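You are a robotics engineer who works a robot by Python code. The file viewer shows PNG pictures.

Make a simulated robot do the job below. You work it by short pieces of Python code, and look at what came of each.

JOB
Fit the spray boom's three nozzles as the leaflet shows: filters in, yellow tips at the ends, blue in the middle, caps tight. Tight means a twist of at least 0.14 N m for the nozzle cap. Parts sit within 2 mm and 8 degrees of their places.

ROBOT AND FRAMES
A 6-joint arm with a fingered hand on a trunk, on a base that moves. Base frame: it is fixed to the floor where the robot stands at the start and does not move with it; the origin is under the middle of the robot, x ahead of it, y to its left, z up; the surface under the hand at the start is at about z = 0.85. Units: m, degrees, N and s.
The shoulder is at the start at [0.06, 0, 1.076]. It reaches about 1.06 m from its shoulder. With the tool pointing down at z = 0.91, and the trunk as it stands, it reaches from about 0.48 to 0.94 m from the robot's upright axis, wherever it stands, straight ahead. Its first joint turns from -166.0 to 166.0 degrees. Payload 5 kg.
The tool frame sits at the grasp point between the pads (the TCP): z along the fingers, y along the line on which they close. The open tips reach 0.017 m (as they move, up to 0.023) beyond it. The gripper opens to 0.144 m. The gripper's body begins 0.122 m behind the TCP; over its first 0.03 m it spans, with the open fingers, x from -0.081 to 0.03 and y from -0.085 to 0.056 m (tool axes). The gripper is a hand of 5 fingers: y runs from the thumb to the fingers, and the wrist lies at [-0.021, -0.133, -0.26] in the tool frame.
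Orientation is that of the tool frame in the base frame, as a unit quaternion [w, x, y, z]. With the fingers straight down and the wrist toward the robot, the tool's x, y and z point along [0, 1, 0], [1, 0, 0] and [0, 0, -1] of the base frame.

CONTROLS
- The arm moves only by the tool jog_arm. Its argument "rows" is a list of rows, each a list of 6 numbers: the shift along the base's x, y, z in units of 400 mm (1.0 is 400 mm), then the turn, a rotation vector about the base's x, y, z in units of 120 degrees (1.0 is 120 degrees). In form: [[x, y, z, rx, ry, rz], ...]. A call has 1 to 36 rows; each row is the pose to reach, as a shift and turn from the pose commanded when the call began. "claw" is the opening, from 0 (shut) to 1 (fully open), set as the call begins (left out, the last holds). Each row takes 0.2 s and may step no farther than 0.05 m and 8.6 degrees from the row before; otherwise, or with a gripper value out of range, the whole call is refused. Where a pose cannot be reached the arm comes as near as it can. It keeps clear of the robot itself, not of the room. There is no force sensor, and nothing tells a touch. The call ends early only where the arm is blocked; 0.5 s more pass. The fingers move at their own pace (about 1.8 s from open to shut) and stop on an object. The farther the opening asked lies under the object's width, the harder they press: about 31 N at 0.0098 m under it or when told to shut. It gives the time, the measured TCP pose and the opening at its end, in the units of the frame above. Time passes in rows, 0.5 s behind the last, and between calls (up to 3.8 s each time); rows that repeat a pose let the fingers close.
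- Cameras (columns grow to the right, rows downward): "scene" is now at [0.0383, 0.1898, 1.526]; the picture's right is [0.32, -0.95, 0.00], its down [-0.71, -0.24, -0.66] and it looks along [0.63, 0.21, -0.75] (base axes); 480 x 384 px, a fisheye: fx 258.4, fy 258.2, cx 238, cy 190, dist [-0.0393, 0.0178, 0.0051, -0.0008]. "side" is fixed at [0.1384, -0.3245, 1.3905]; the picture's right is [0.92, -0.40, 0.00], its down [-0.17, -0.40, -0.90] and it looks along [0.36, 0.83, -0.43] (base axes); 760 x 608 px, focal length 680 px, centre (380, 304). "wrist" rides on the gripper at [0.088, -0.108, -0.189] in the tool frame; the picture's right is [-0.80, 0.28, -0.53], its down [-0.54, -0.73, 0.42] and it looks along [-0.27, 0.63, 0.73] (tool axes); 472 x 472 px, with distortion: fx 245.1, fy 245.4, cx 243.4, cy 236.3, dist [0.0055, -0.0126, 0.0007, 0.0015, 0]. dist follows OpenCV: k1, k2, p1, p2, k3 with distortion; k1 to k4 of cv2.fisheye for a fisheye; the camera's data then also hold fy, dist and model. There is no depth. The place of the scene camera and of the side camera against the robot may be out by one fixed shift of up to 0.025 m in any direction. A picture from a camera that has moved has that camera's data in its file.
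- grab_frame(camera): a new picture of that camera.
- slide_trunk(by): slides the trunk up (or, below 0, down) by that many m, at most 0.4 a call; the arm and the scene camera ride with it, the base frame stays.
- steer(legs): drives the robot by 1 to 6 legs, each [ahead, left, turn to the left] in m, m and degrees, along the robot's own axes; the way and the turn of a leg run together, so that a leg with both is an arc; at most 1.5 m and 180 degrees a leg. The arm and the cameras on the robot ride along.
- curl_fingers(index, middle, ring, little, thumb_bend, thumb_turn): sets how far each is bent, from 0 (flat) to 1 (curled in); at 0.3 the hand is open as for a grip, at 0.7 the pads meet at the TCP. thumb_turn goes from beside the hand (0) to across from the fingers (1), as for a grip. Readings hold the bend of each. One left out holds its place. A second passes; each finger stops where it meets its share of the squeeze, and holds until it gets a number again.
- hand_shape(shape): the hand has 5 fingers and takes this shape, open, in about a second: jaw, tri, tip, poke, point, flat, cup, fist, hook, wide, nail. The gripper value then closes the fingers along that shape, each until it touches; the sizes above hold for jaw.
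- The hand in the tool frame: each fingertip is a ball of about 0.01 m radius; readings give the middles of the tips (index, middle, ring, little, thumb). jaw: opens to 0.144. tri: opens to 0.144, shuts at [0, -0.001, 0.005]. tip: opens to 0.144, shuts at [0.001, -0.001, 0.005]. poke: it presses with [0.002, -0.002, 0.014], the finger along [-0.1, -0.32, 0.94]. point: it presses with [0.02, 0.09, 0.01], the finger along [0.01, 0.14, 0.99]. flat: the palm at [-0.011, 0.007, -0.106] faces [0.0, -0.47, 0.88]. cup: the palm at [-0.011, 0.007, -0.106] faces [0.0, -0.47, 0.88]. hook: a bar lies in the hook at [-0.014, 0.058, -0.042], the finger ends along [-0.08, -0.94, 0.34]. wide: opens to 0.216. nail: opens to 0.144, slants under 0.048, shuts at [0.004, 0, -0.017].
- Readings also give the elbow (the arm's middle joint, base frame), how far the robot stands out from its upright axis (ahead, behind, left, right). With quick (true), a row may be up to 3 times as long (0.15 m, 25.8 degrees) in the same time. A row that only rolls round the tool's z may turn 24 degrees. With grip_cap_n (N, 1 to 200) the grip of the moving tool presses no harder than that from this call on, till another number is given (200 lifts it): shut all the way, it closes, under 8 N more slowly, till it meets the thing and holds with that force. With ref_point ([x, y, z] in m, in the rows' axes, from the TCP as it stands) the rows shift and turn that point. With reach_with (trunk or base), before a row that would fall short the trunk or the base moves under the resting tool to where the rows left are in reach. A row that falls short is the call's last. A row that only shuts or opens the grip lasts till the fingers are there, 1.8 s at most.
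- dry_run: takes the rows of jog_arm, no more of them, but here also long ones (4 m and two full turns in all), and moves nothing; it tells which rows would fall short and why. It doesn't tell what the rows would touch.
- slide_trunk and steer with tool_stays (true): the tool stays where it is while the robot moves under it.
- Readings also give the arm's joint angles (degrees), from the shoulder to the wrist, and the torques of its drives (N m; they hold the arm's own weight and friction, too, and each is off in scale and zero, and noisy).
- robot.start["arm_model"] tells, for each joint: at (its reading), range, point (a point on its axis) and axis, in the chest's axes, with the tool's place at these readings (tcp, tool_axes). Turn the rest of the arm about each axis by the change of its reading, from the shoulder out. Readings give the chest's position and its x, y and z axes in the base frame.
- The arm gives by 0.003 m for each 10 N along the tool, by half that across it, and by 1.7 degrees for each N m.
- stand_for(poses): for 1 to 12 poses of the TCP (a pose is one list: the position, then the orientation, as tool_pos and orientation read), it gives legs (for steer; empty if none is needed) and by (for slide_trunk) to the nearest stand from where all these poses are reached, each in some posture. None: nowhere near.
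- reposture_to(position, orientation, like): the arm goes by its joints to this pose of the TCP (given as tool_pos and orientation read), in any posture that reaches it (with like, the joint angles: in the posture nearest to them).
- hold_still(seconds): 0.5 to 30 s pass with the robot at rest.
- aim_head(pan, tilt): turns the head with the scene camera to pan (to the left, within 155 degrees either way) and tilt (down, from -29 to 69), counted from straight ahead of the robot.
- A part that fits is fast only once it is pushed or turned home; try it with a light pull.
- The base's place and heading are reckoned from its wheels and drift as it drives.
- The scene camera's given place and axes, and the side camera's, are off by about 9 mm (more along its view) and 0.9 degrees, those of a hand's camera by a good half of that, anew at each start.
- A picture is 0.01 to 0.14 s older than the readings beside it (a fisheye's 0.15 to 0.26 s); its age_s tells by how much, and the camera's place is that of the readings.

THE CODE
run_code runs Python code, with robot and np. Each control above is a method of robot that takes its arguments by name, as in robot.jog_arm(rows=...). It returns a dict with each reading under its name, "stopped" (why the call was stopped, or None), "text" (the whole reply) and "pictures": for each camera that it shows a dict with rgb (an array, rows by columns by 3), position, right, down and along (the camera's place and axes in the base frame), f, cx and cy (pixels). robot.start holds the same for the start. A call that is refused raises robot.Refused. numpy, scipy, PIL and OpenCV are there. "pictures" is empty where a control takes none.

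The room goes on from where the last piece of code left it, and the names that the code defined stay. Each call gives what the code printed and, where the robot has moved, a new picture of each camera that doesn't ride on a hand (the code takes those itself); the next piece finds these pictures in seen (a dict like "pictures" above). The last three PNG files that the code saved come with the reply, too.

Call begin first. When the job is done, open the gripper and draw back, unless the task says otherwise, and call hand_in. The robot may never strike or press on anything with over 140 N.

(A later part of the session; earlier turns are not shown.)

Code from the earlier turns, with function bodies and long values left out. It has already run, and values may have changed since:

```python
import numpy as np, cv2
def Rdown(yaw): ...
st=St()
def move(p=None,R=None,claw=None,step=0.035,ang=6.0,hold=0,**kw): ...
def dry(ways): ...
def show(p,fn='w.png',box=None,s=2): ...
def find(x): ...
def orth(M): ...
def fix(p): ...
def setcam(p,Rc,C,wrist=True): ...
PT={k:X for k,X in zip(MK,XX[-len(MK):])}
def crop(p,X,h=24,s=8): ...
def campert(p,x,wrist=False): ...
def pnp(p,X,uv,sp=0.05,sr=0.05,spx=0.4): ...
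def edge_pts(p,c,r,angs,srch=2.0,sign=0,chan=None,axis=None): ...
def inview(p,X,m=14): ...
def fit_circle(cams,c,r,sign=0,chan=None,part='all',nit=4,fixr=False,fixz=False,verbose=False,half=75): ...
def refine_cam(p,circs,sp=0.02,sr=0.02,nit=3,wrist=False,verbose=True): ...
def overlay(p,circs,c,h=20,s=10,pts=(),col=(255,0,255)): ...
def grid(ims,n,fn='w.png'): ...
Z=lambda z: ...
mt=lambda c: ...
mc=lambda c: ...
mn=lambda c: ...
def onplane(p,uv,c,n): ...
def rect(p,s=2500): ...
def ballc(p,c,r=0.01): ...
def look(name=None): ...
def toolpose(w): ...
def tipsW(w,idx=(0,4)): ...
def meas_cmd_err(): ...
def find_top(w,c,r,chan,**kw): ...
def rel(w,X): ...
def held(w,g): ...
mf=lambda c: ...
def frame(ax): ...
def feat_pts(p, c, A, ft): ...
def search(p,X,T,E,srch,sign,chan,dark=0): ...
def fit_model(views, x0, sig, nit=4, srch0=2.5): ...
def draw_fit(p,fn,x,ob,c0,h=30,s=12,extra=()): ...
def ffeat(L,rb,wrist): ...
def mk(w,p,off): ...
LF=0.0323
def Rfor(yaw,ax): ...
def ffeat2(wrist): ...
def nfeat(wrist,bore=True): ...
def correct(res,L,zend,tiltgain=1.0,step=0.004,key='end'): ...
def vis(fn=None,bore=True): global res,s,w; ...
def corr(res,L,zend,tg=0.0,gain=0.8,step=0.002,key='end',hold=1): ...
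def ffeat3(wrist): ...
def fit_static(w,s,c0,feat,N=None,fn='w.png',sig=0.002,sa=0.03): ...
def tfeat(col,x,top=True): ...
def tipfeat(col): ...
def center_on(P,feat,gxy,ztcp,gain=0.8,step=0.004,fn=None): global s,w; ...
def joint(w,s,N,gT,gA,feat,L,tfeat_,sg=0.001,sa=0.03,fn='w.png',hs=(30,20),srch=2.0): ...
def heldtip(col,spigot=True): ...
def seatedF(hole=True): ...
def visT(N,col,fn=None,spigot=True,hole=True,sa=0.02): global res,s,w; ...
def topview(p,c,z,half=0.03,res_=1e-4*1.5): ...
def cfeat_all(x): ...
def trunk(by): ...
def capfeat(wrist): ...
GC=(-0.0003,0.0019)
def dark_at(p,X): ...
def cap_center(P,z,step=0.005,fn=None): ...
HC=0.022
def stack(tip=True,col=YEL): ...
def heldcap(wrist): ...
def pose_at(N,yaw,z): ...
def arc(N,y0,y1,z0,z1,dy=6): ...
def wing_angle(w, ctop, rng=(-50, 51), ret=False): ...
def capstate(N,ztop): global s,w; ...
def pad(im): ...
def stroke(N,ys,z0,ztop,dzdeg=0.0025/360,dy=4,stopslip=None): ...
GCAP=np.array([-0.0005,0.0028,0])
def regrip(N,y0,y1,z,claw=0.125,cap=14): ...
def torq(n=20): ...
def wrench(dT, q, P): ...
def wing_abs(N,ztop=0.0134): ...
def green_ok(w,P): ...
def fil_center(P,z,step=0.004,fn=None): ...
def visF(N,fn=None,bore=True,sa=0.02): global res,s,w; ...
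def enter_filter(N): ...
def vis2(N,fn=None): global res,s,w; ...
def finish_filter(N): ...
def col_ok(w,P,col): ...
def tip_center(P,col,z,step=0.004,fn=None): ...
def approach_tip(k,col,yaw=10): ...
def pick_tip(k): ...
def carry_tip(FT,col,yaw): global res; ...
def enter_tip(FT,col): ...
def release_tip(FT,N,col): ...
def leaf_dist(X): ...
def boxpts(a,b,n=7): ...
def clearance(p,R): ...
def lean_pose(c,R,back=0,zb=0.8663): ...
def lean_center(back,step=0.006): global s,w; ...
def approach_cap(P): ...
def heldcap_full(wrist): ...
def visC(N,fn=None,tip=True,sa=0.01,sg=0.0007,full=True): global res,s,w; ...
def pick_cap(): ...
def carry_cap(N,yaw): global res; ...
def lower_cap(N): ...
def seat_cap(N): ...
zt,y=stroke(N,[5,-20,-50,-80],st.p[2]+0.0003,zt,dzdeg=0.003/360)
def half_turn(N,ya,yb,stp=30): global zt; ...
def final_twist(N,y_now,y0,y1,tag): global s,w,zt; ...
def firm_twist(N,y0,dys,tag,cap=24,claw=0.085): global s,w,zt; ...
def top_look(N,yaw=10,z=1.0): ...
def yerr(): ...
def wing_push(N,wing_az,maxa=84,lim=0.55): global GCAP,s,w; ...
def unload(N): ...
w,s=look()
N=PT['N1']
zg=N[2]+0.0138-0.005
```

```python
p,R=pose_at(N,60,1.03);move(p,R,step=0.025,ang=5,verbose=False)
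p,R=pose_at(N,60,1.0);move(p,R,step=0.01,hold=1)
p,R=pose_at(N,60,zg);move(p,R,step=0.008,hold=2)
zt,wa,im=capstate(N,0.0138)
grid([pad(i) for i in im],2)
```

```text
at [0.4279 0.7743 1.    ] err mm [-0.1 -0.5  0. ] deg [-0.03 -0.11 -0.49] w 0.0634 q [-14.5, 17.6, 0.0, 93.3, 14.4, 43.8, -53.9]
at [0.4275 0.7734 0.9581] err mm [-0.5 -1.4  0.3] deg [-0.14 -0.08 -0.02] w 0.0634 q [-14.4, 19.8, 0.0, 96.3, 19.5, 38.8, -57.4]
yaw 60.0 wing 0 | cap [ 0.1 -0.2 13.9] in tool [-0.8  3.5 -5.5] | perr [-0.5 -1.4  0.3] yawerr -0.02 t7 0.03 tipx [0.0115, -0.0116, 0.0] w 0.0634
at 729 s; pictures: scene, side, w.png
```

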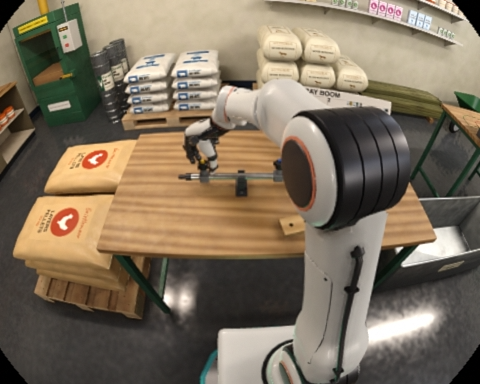

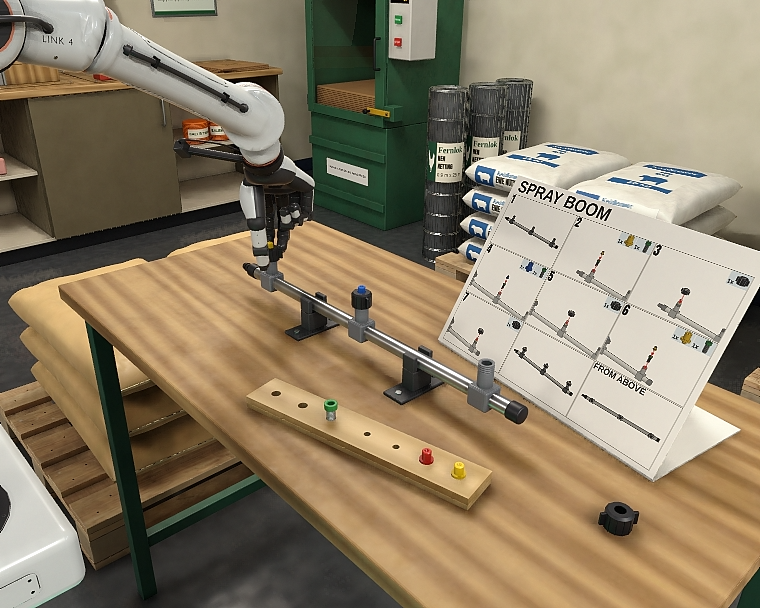

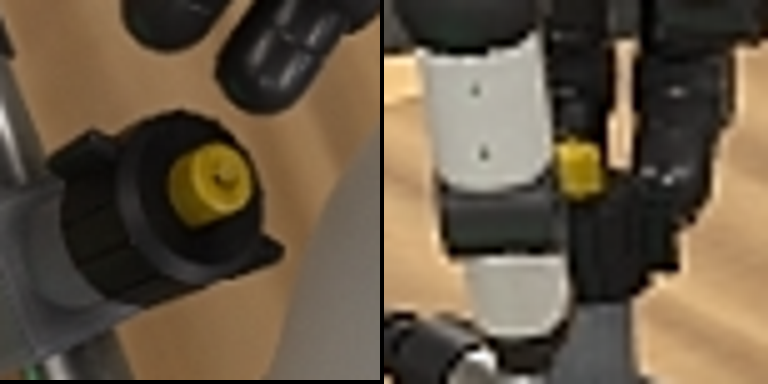

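```python
move(claw=0.26,hold=1,verbose=False);move(claw=0.10,hold=3,grip_cap_n=20)
zt,y=stroke(N,[60,40,25,15,8,2],st.p[2],zt,dzdeg=0.003/360,dy=3,stopslip=12)
print(y)
```

```text
at [0.4276 0.7735 0.9577] err mm [-0.4 -1.3 -0.1] deg [-0.14 -0.08 -0.02] w 0.0258 q [-14.4, 19.9, 0.0, 96.3, 19.5, 38.9, -57.5]
yaw 60.0 wing 2 | cap [ 0.1 -0.1 13.8] in tool [-0.8  3.9 -5.7] | perr [-0.4 -1.3 -0.1] yawerr -0.02 t7 -0.08 tipx [0.012, -0.0122, 0.0] w 0.0258
yaw 39.7 wing 3 | cap [-0.1  0.1 13.5] in tool [-0.4  3.4 -5.1] | perr [-1.2 -0.8 -0.6] yawerr -0.31 t7 0.09 tipx [0.0118, -0.0122, 0.0013] w 0.0229
yaw 24.9 wing 8 | cap [ 0.1 -0.2 13.5] in tool [-1.1  3.5 -5.3] | perr [-1.  -0.3  0.3] yawerr -0.09 t7 0.18 tipx [0.0118, -0.0127, -0.0022] w 0.0226
yaw 15.0 wing 6 | cap [ 0.1 -0.2 13.4] in tool [-1.4  3.2 -5. ] | perr [-0.8 -0.6  0.2] yawerr -0.05 t7 0.21 tipx [0.0118, -0.0127, -0.0022] w 0.0226
yaw 8.1 wing 8 | cap [ 0.  -0.2 13.4] in tool [-1.   2.9 -5.8] | perr [-0.1 -0.9 -1.4] yawerr 0.11 t7 0.18 tipx [0.0118, -0.0127, -0.0022] w 0.0226
yaw 2.3 wing 8 | cap [-0.1 -0.3 13.5] in tool [-1.1  3.1 -5.4] | perr [-0.1 -0.8 -1.3] yawerr 0.43 t7 0.19 tipx [0.0121, -0.0127, -0.0021] w 0.0226
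2
at 739 s; pictures: scene, side, w.png
```

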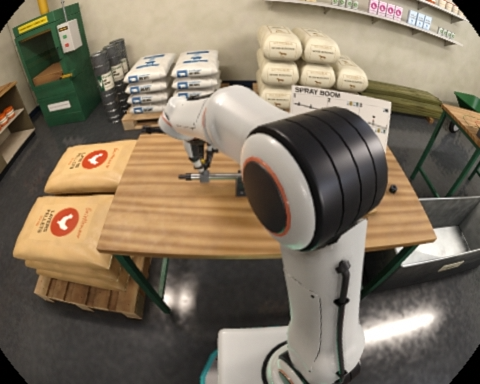

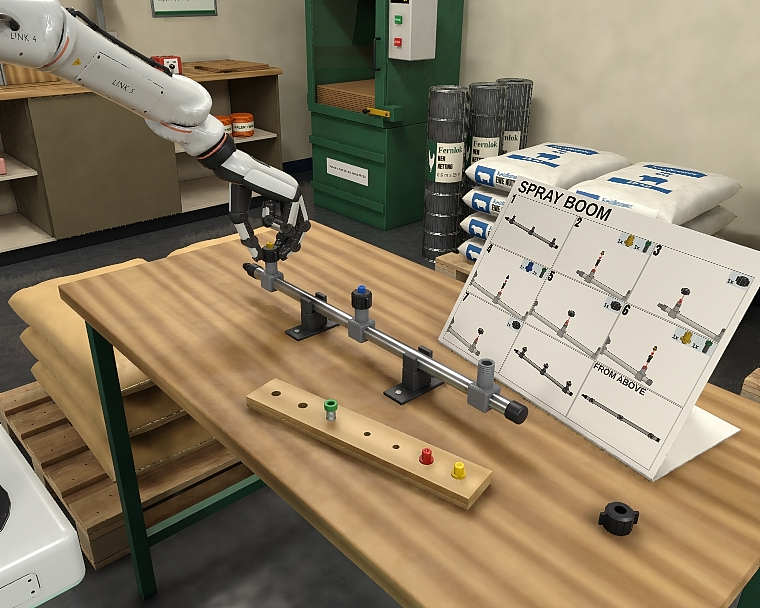

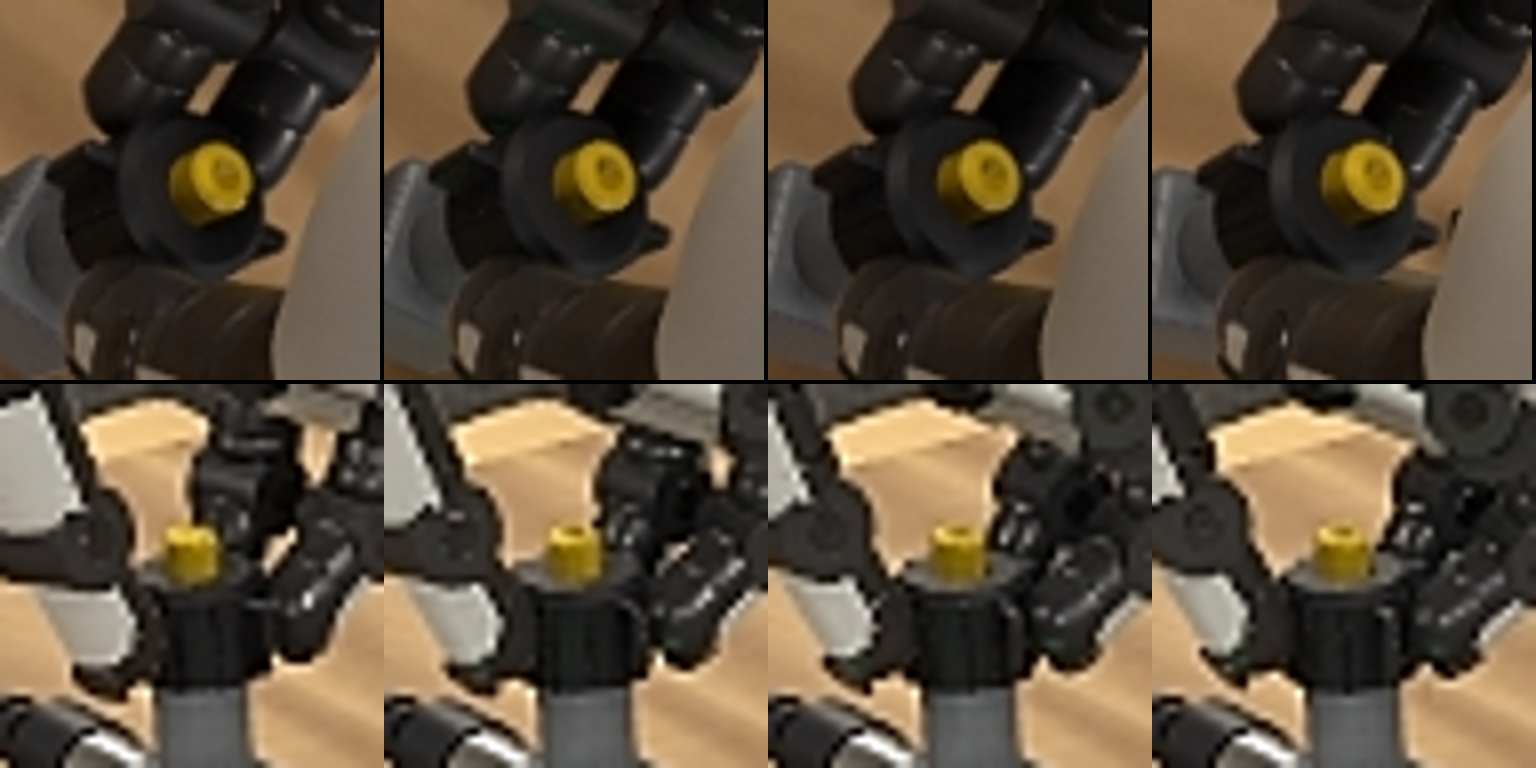

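```python
zt,y=stroke(N,[2,-2,-6,-10,-14,-18],st.p[2],zt,dzdeg=0.0,dy=2,stopslip=9)
move(claw=0.45,hold=3,verbose=False)
zt,wa,im=capstate(N,zt)
move(st.p+Z(0.045),step=0.01,verbose=False)
im=top_look(N);show(im,'t.png') if 'show' in globals() else None
```

```text
yaw 2.3 wing 8 | cap [-0.1 -0.3 13.5] in tool [-1.1  3.1 -5.4] | perr [-0.1 -0.8 -1.3] yawerr 0.43 t7 0.19 tipx [0.0121, -0.0127, -0.0021] w 0.0226
yaw -1.5 wing 10 | cap [ 0.1 -0.3 13.4] in tool [-1.9  3.4 -5.2] | perr [0.1 0.8 0.9] yawerr 0.54 t7 0.21 tipx [0.0122, -0.0127, -0.0033] w 0.022
yaw -5.2 wing 13 | cap [ 0.2 -0.3 13.4] in tool [-2.2  3.1 -5.1] | perr [0.2 1.2 0.9] yawerr 0.73 t7 0.36 tipx [0.0122, -0.0127, -0.0031] w 0.022
yaw -9.5 wing 17 | cap [ 0.1 -0.4 13.4] in tool [-3.9  3.  -5.6] | perr [ 0.3  2.1 -1.1] yawerr 0.51 t7 -0.23 tipx [0.0117, -0.0127, 0.0063] w 0.0239
yaw -13.7 wing 20 | cap [ 0.1 -0.2 13.3] in tool [-4.5  3.7 -4.7] | perr [0.8 2.7 0.3] yawerr 0.19 t7 -0.32 tipx [0.012, -0.0123, 0.0039] w 0.022
yaw -14.2 wing 20 | cap [-0.1 -0.6 13.6] in tool [-1.   3.6 -4.6] | perr [-0.4 -0.9  1.2] yawerr -0.22 t7 0.07 tipx [0.012, -0.0132, -0.0002] w 0.0633
wing azimuths [np.float64(96.5), np.float64(102.25)] mean 99.375
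at 748 s; pictures: scene, side, w.png, t.png
```

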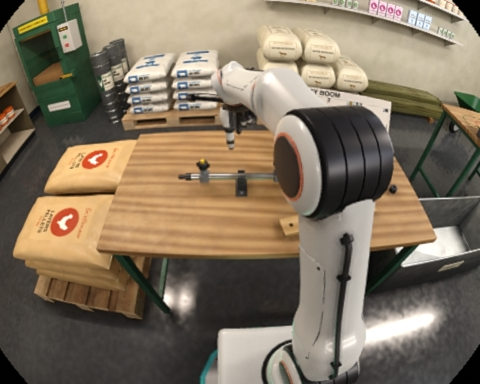

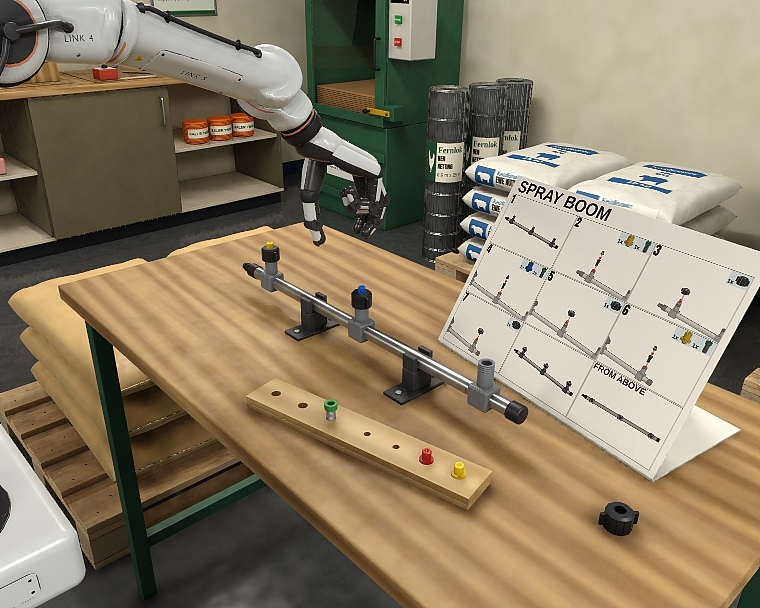

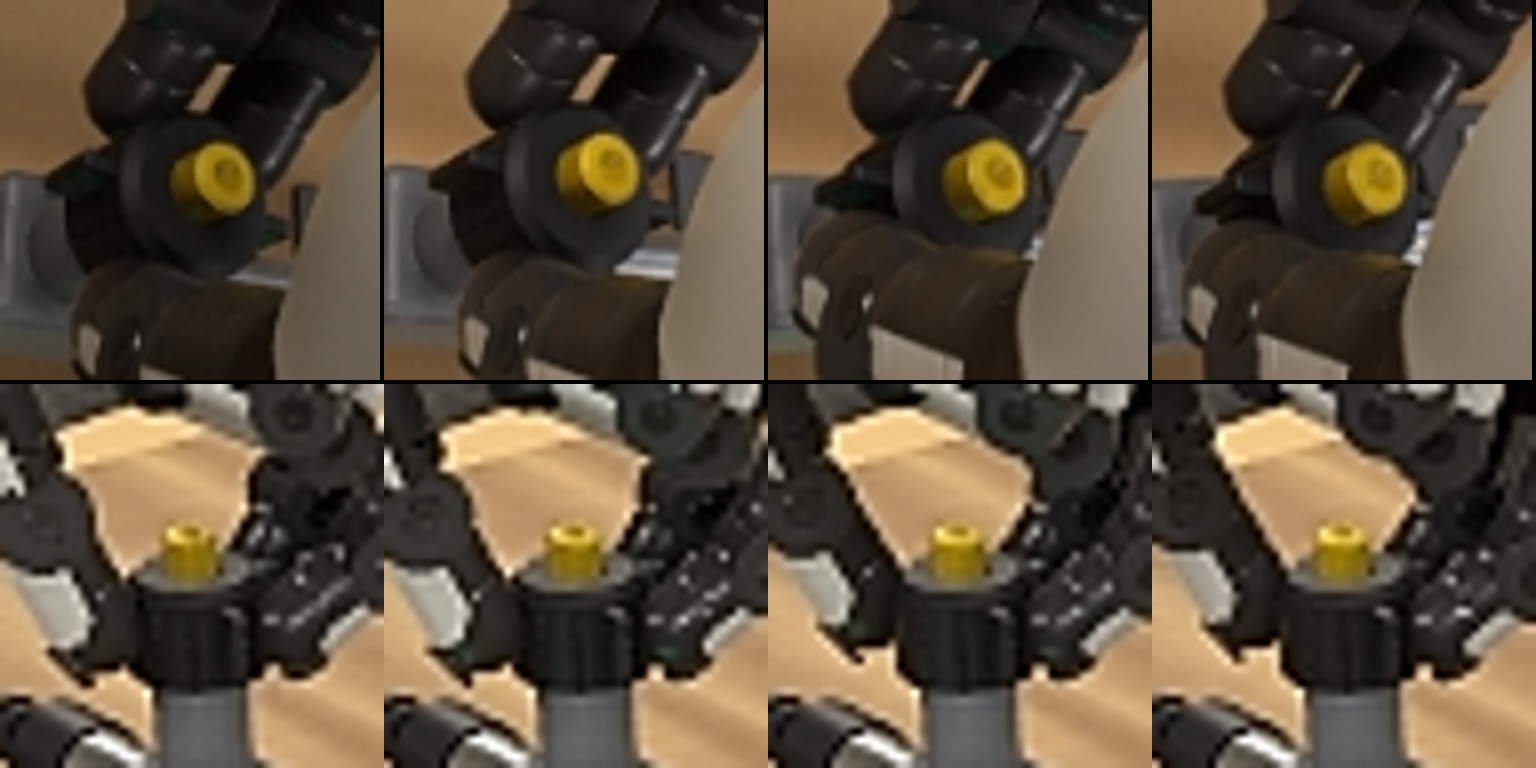

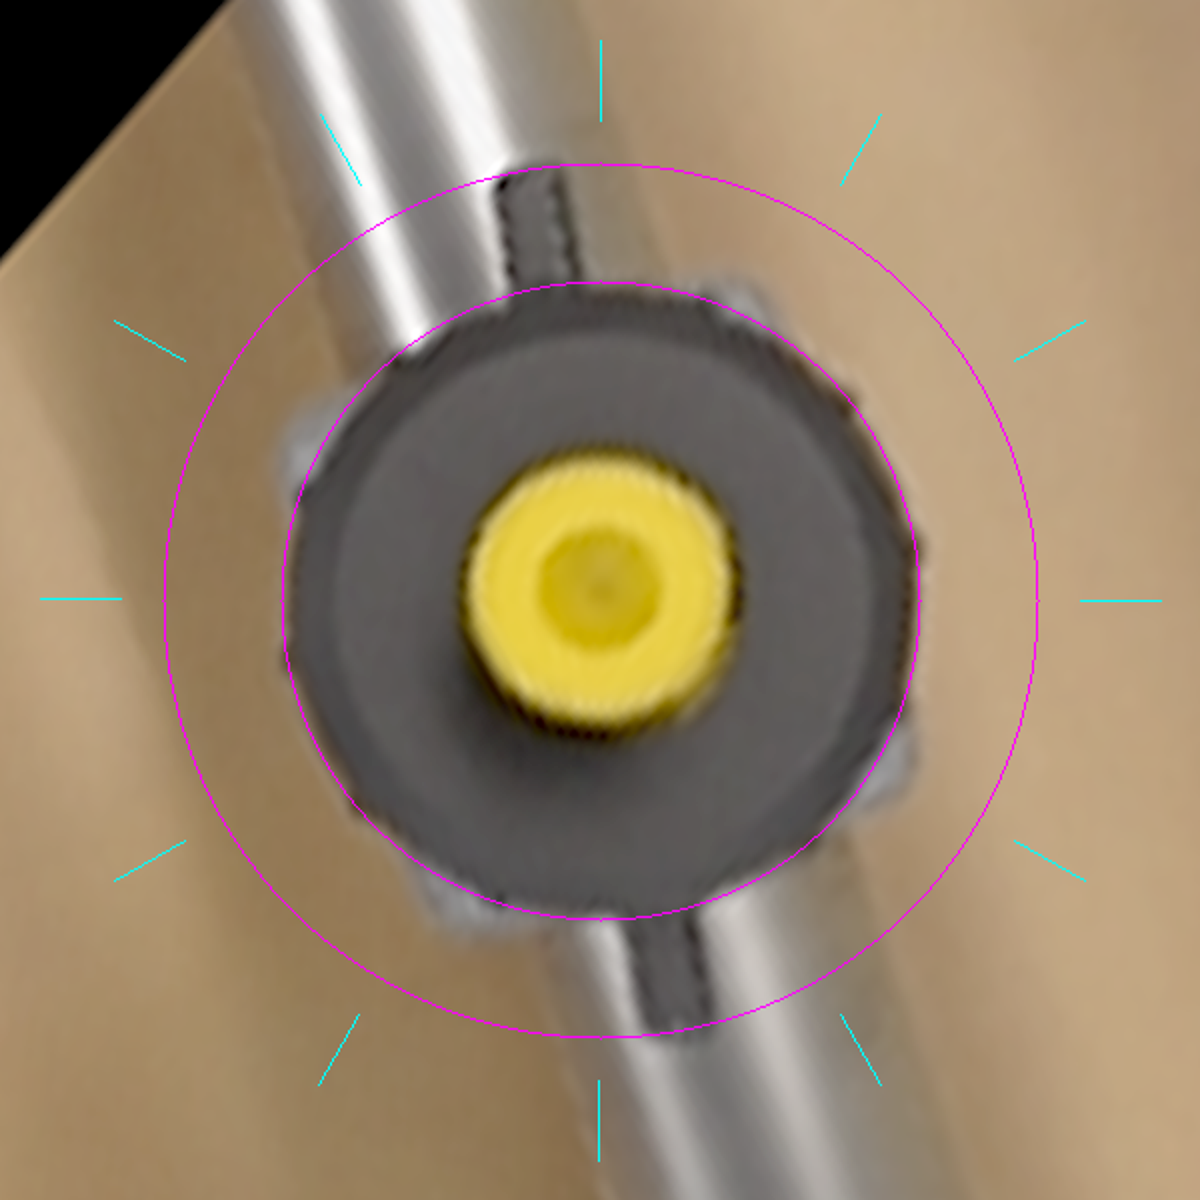

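```python
move(st.p*[1,1,0]+Z(1.04),step=0.02,verbose=False)
st.last=robot.hand_shape(shape='tip')
move(claw=0.24,hold=2,grip_cap_n=14,verbose=False)
P=PT['F3'];N=PT['N3']
print(dry([(P+Z(0.15),Rdown(20))]))
move(P+Z(0.15),Rdown(20),step=0.03)
trunk(0.99-st.last['chest position'][2])
print(dry([(P+Z(0.0),Rdown(20)),(P+Z(0.14),Rdown(20)),(N+Z(0.09),Rdown(-10)),(N+Z(0.005),Rdown(-10))]))
for y in (80,60,40,20,0,-10,-20,-40,-60,-80,-100):
    p,R=pose_at(N,y,N[2]+0.008);print(y,round(clearance(p,R),3),end='; ')
move(P+Z(0.04),step=0.02,hold=2)
fil_center(P,0.901,0.008)
fil_center(P,0.8908);fil_center(P,0.8908);fil_center(P,None,fn='w.png')
```

```text
every row is in reach
fingertips at the last pose, as now bent (base frame): [[0.421, 0.383, 1.035], [0.394, 0.361, 1.107], [0.397, 0.336, 1.12], [0.401, 0.321, 1.129], [0.367, 0.364, 1.037]]
at [0.3953 0.3734 1.04  ] err mm [ 0.6 -0.8 -0.3] deg [ 0.04  0.25 -0.37] w 0.0326 q [25.6, -13.4, 0.0, 122.6, 12.9, 46.2, -53.5]
trunk None [-0.134, 0.3327, 0.9905] [-0.0628 -1.2204 -1.097 ]
at [0.3948 0.3732 1.0402] err mm [0.2 0.2 1. ] deg [0. 0. 0.] w 0.0326 q [25.6, -15.0, 0.0, 116.3, 7.1, 54.8, -51.4]
every row is in reach
fingertips at the last pose, as now bent (base frame): [[0.613, 0.297, 0.948], [0.579, 0.291, 1.02], [0.57, 0.268, 1.033], [0.565, 0.253, 1.042], [0.558, 0.306, 0.949]]
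80 0.057; 60 0.044; 40 0.044; 20 0.057; 0 0.064; -10 0.063; -20 0.064; -40 0.075; -60 0.087; -80 0.102; -100 0.075; at [0.3939 0.3751 0.9304] err mm [-0.8  0.9  0.1] deg [-0.03  0.16  0.  ] w 0.0326 q [25.2, -10.5, 0.0, 128.1, 20.4, 37.3, -57.0]
rel [-2.17 -0.41 40.1 ] tcp z 0.9305 [0.0005, 0.0274, 0.0054] [0.0002, -0.0277, 0.0051]
at [0.3944 0.3735 0.9007] err mm [-1.   1.9 -0.1] deg [-0.03  0.16  0.  ] w 0.0326 q [25.7, -8.2, 0.0, 130.4, 26.2, 33.0, -61.5]
rel [ 0.77  0.61 10.63] tcp z 0.9009 [0.0005, 0.0274, 0.0054] [0.0002, -0.0277, 0.0051]
at [0.3954 0.3733 0.8916] err mm [-0.7  1.8  1. ] deg [-0.03  0.16  0.  ] w 0.0326 q [25.7, -7.2, 0.0, 130.9, 28.2, 31.6, -63.0]
rel [1.49 0.21 1.2 ] tcp z 0.8915 [0.0005, 0.0274, 0.0054] [0.0002, -0.0277, 0.0051]
at [0.3956 0.3734 0.8913] err mm [-0.8  1.5  1.4] deg [-0.03  0.16  0.  ] w 0.0326 q [25.7, -7.2, 0.0, 130.9, 28.3, 31.5, -63.0]
rel [ 1.51 -0.17  0.93] tcp z 0.8912 [0.0005, 0.0274, 0.0054] [0.0002, -0.0277, 0.0051]
at 763 s; pictures: scene, side, w.png
```

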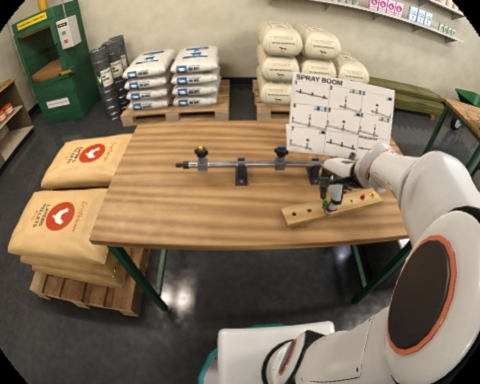

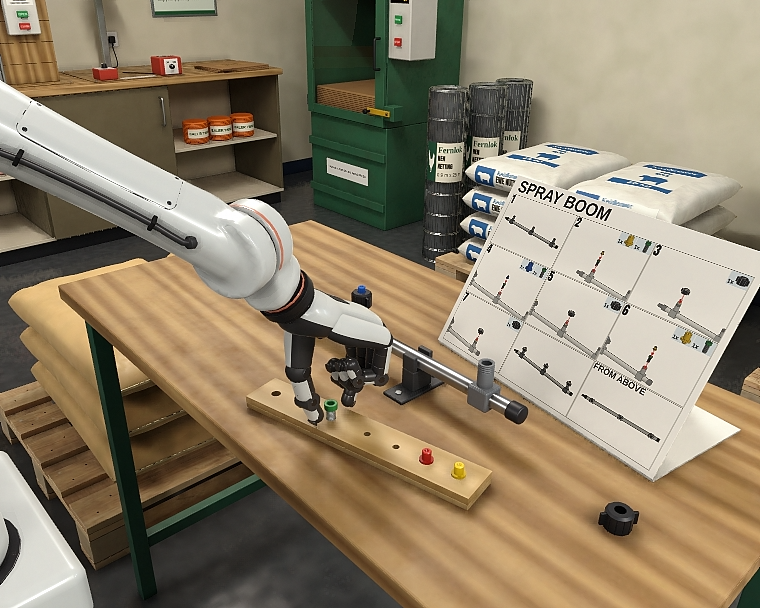

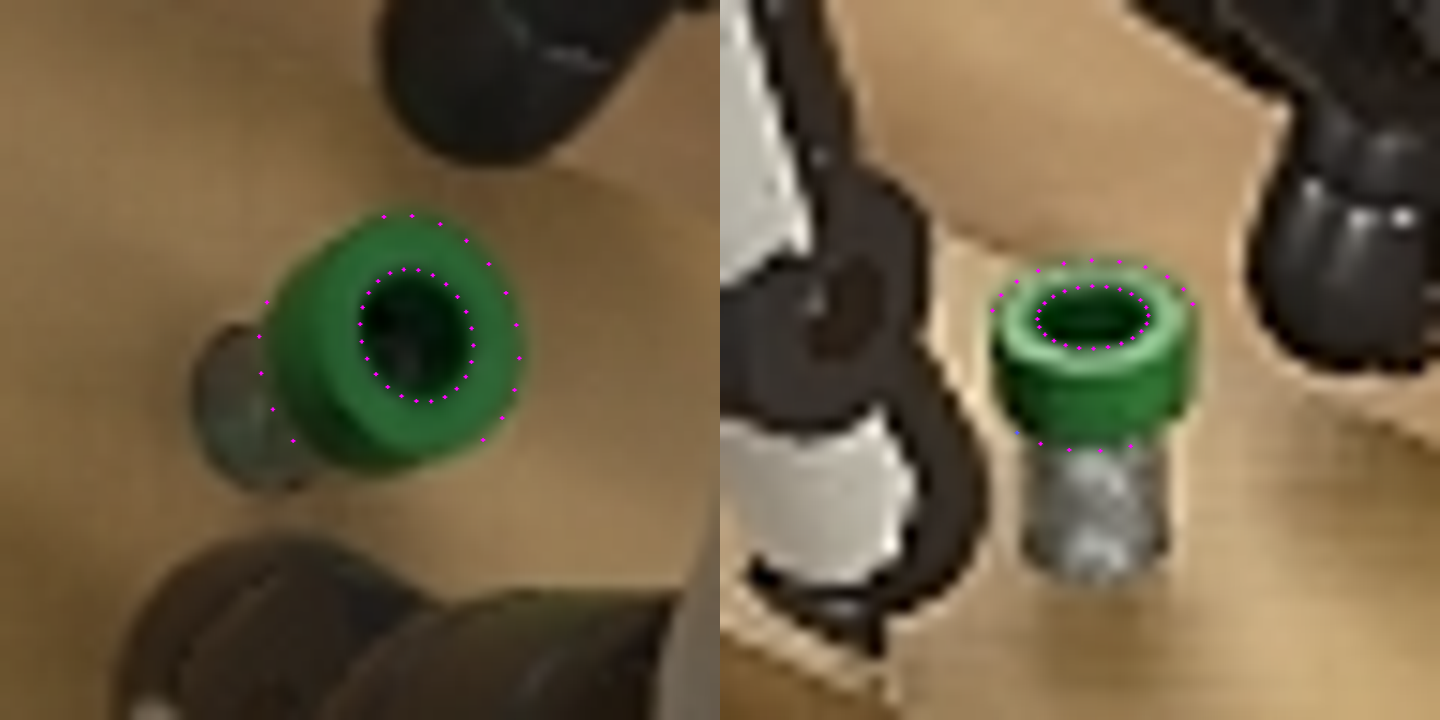

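```python
r=move(claw=0.085,hold=4,grip_cap_n=14);print(r['fingertips'][0],r['fingertips'][4])
w1,s1=look()
move(st.p+Z(0.010),step=0.002,hold=1)
r=move(st.p+Z(0.025),step=0.005,hold=2);print(r['fingertips'][0],r['fingertips'][4])
w,s=look()
grid([overlay(p,[],P+Z(z),h,720//(2*h)) for p,h,z in ((w1,36,-.01),(s1,30,-.01),(w,36,.022),(s,30,.022))],2)
```

```text
at [0.3958 0.3735 0.8914] err mm [-0.6  1.6  1.5] deg [0. 0. 0.] w 0.0137 q [25.7, -7.2, 0.0, 130.9, 28.3, 31.5, -63.1]
[0.0011, 0.0149, 0.0055] [-0.0009, -0.0202, 0.0039]
at [0.3962 0.3731 0.9004] err mm [-0.2  1.2  0.5] deg [0. 0. 0.] w 0.0115 q [25.6, -8.0, 0.0, 130.1, 26.1, 32.9, -61.4]
at [0.3956 0.3741 0.9253] err mm [-0.8  2.2  0.4] deg [-0.03  0.16  0.07] w 0.0127 q [25.6, -9.9, 0.0, 128.2, 21.5, 36.7, -58.2]
[0.0017, 0.0148, 0.0059] [-0.0009, -0.0202, 0.0039]
at 769 s; pictures: scene, side, w.png
```

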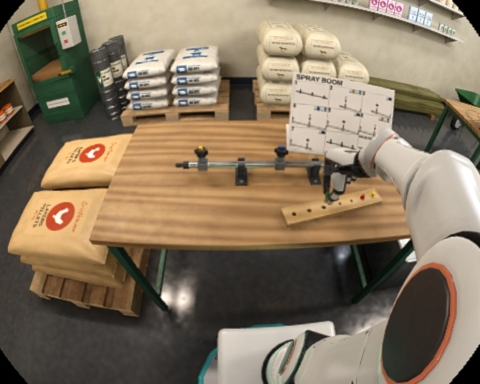

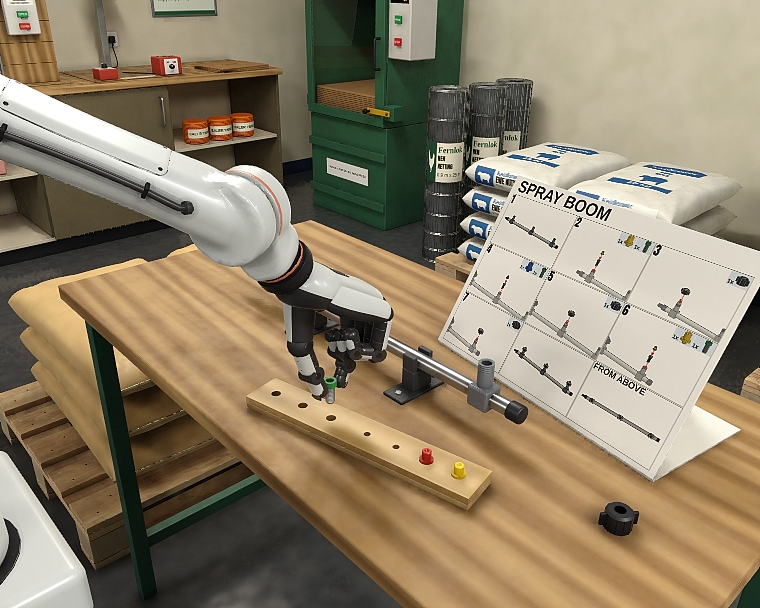

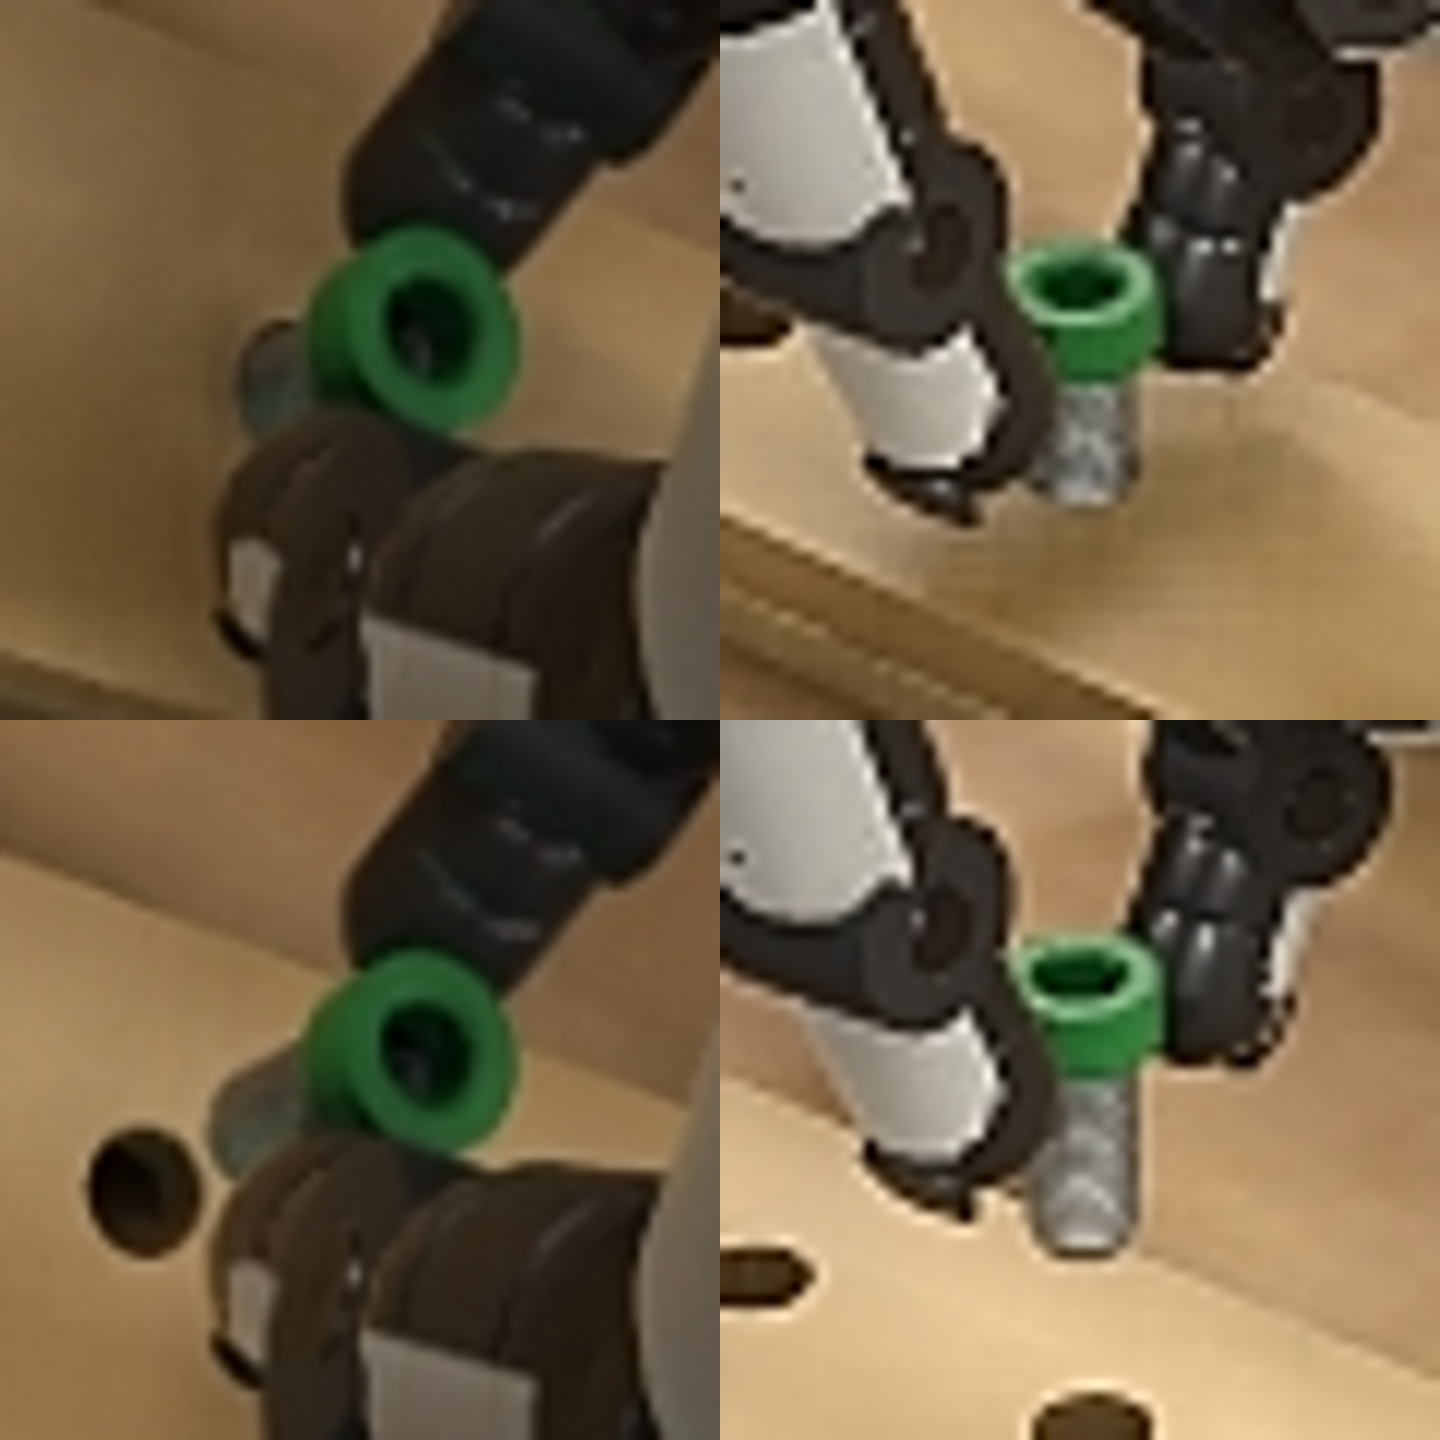

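```python
gT=np.array([.002,0,.0003]);gA=np.array([0,.02,-1.]);gA/=np.linalg.norm(gA)
R1=Rfor(-8,gA)
p1=N+Z(0.05)-R1.apply(gT-LF*gA);p2=N+Z(0.014)-R1.apply(gT-LF*gA)
print(clearance(p1,R1),clearance(p2,R1));t=dry([(st.p*[1,1,0]+Z(1.03),st.R),(p1,R1),(p2,R1)]);print(t[:60]);assert t.startswith('every')
move(st.p*[1,1,0]+Z(1.03),step=0.015,verbose=False)
move(p1,R1,step=0.02,ang=4,verbose=False)
move(p2,R1,step=0.008,hold=2)
res=dict(gT=gT,gA=gA);visF(N,'w.png',sa=0.05)
```

```text
0.09989173861312198 0.08189700261654928
every row is in reach
fingertips at the last pose, as now be
at [0.5853 0.2997 0.9947] err mm [-0.   0.5 -0.2] deg [-0.32  0.11  0.29] w 0.0128 q [24.5, 13.1, 0.0, 92.5, -13.2, 42.3, -7.8]
gT [ 2.2  -0.86 -0.52] gA [0.017 0.038] d [-0.11  0.5   0.3 ] | top [-1.7   0.9  47.79] end [-2.45  0.27 15.51] tilt [1.3 1.1]
at 776 s; pictures: scene, side, w.png
```

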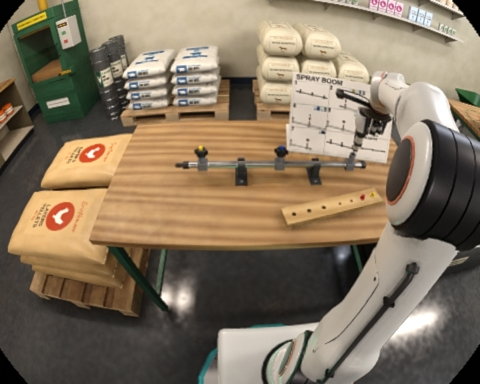

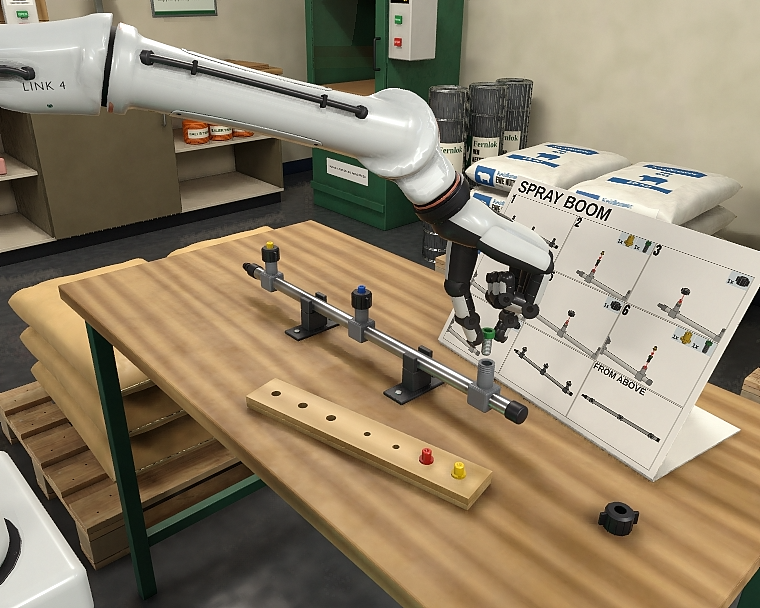

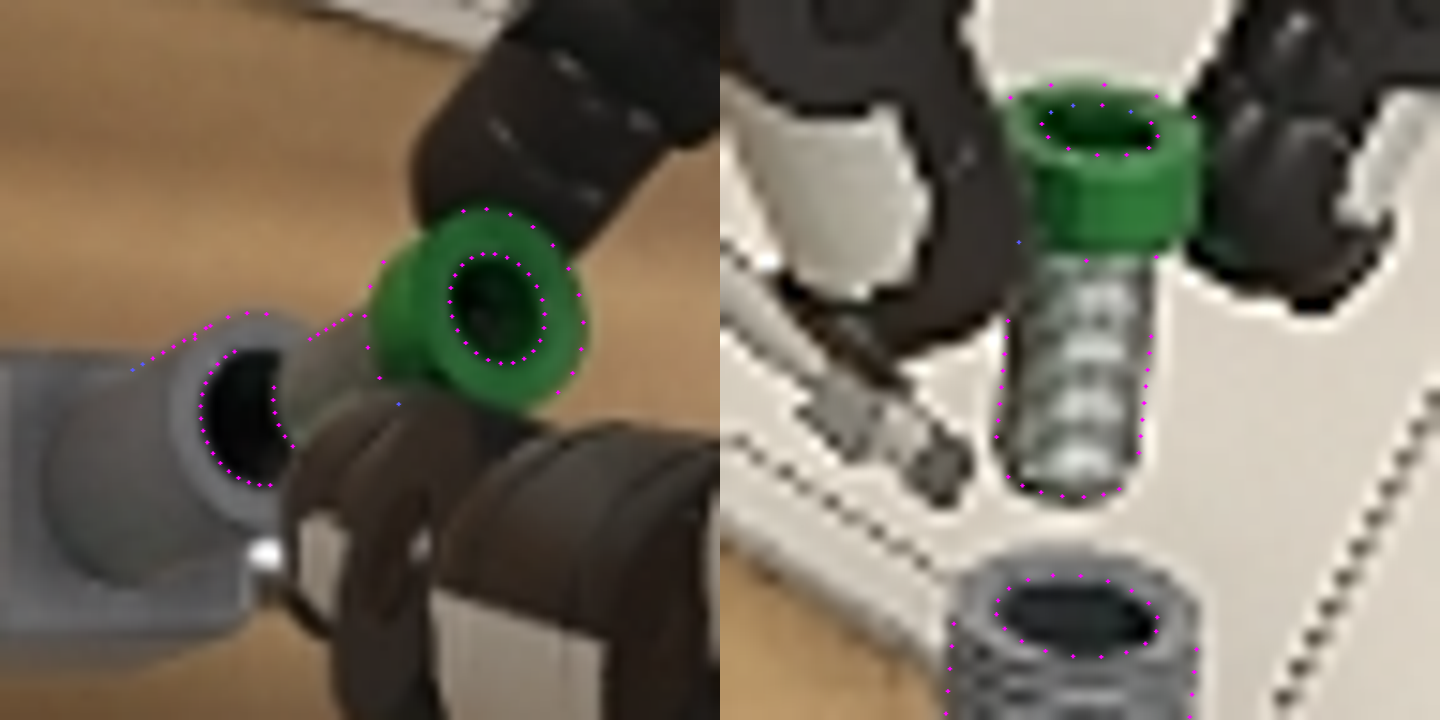

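```python
enter_filter(N)
```

```text
at [0.5867 0.2995 0.9864] err mm [-0.3  1.   2. ] deg [-0.18  0.33  0.3 ] w 0.012 q [25.0, 13.3, 0.0, 93.9, -10.7, 39.5, -8.3]
gT [ 2.31 -0.2  -0.36] gA [0.011 0.029] d [ 0.14 -0.58  0.17] | top [ 1.24 -0.11 38.02] end [ 1.24 -0.08  5.72] tilt [ 0.  -0.1]
at [0.5856 0.2989 0.98  ] err mm [-0.5  0.3 -0.3] deg [-0.18  0.33  0.3 ] w 0.013 q [24.9, 13.2, 0.0, 94.7, -10.5, 38.7, -8.0]
gT [ 2.28 -0.44 -0.55] gA [0.031 0.048] d [-0.65 -0.05  0.3 ] | top [-0.45  0.32 33.69] end [-1.1  -0.23  1.4 ] tilt [1.2 1. ]
at [0.5868 0.2989 0.9822] err mm [-0.1  0.2  1.7] deg [-0.18  0.33  0.3 ] w 0.0125 q [24.9, 13.5, 0.0, 94.3, -10.6, 38.8, -7.9]
gT [ 2.11 -0.01 -0.18] gA [0.022 0.059] d [ 0.05 -0.22 -0.08] | top [ 1.52  0.44 33.82] end [0.56 0.21 1.53] tilt [1.7 0.4]
at [0.5858 0.2987 0.9762] err mm [-0.8  0.1  0.3] deg [-0.18  0.33  0.3 ] w 0.0103 q [25.0, 13.5, 0.0, 95.0, -10.3, 38.0, -7.9]
gT [ 1.85 -0.89  0.22] gA [0.004 0.043] d [ 0.11 -0.45  0.67] | top [-0.55 -0.42 28.44] end [-0.97 -0.14 -3.86] tilt [ 0.7 -0.5]
at 781 s; pictures: scene, side, a.png, w.png
```

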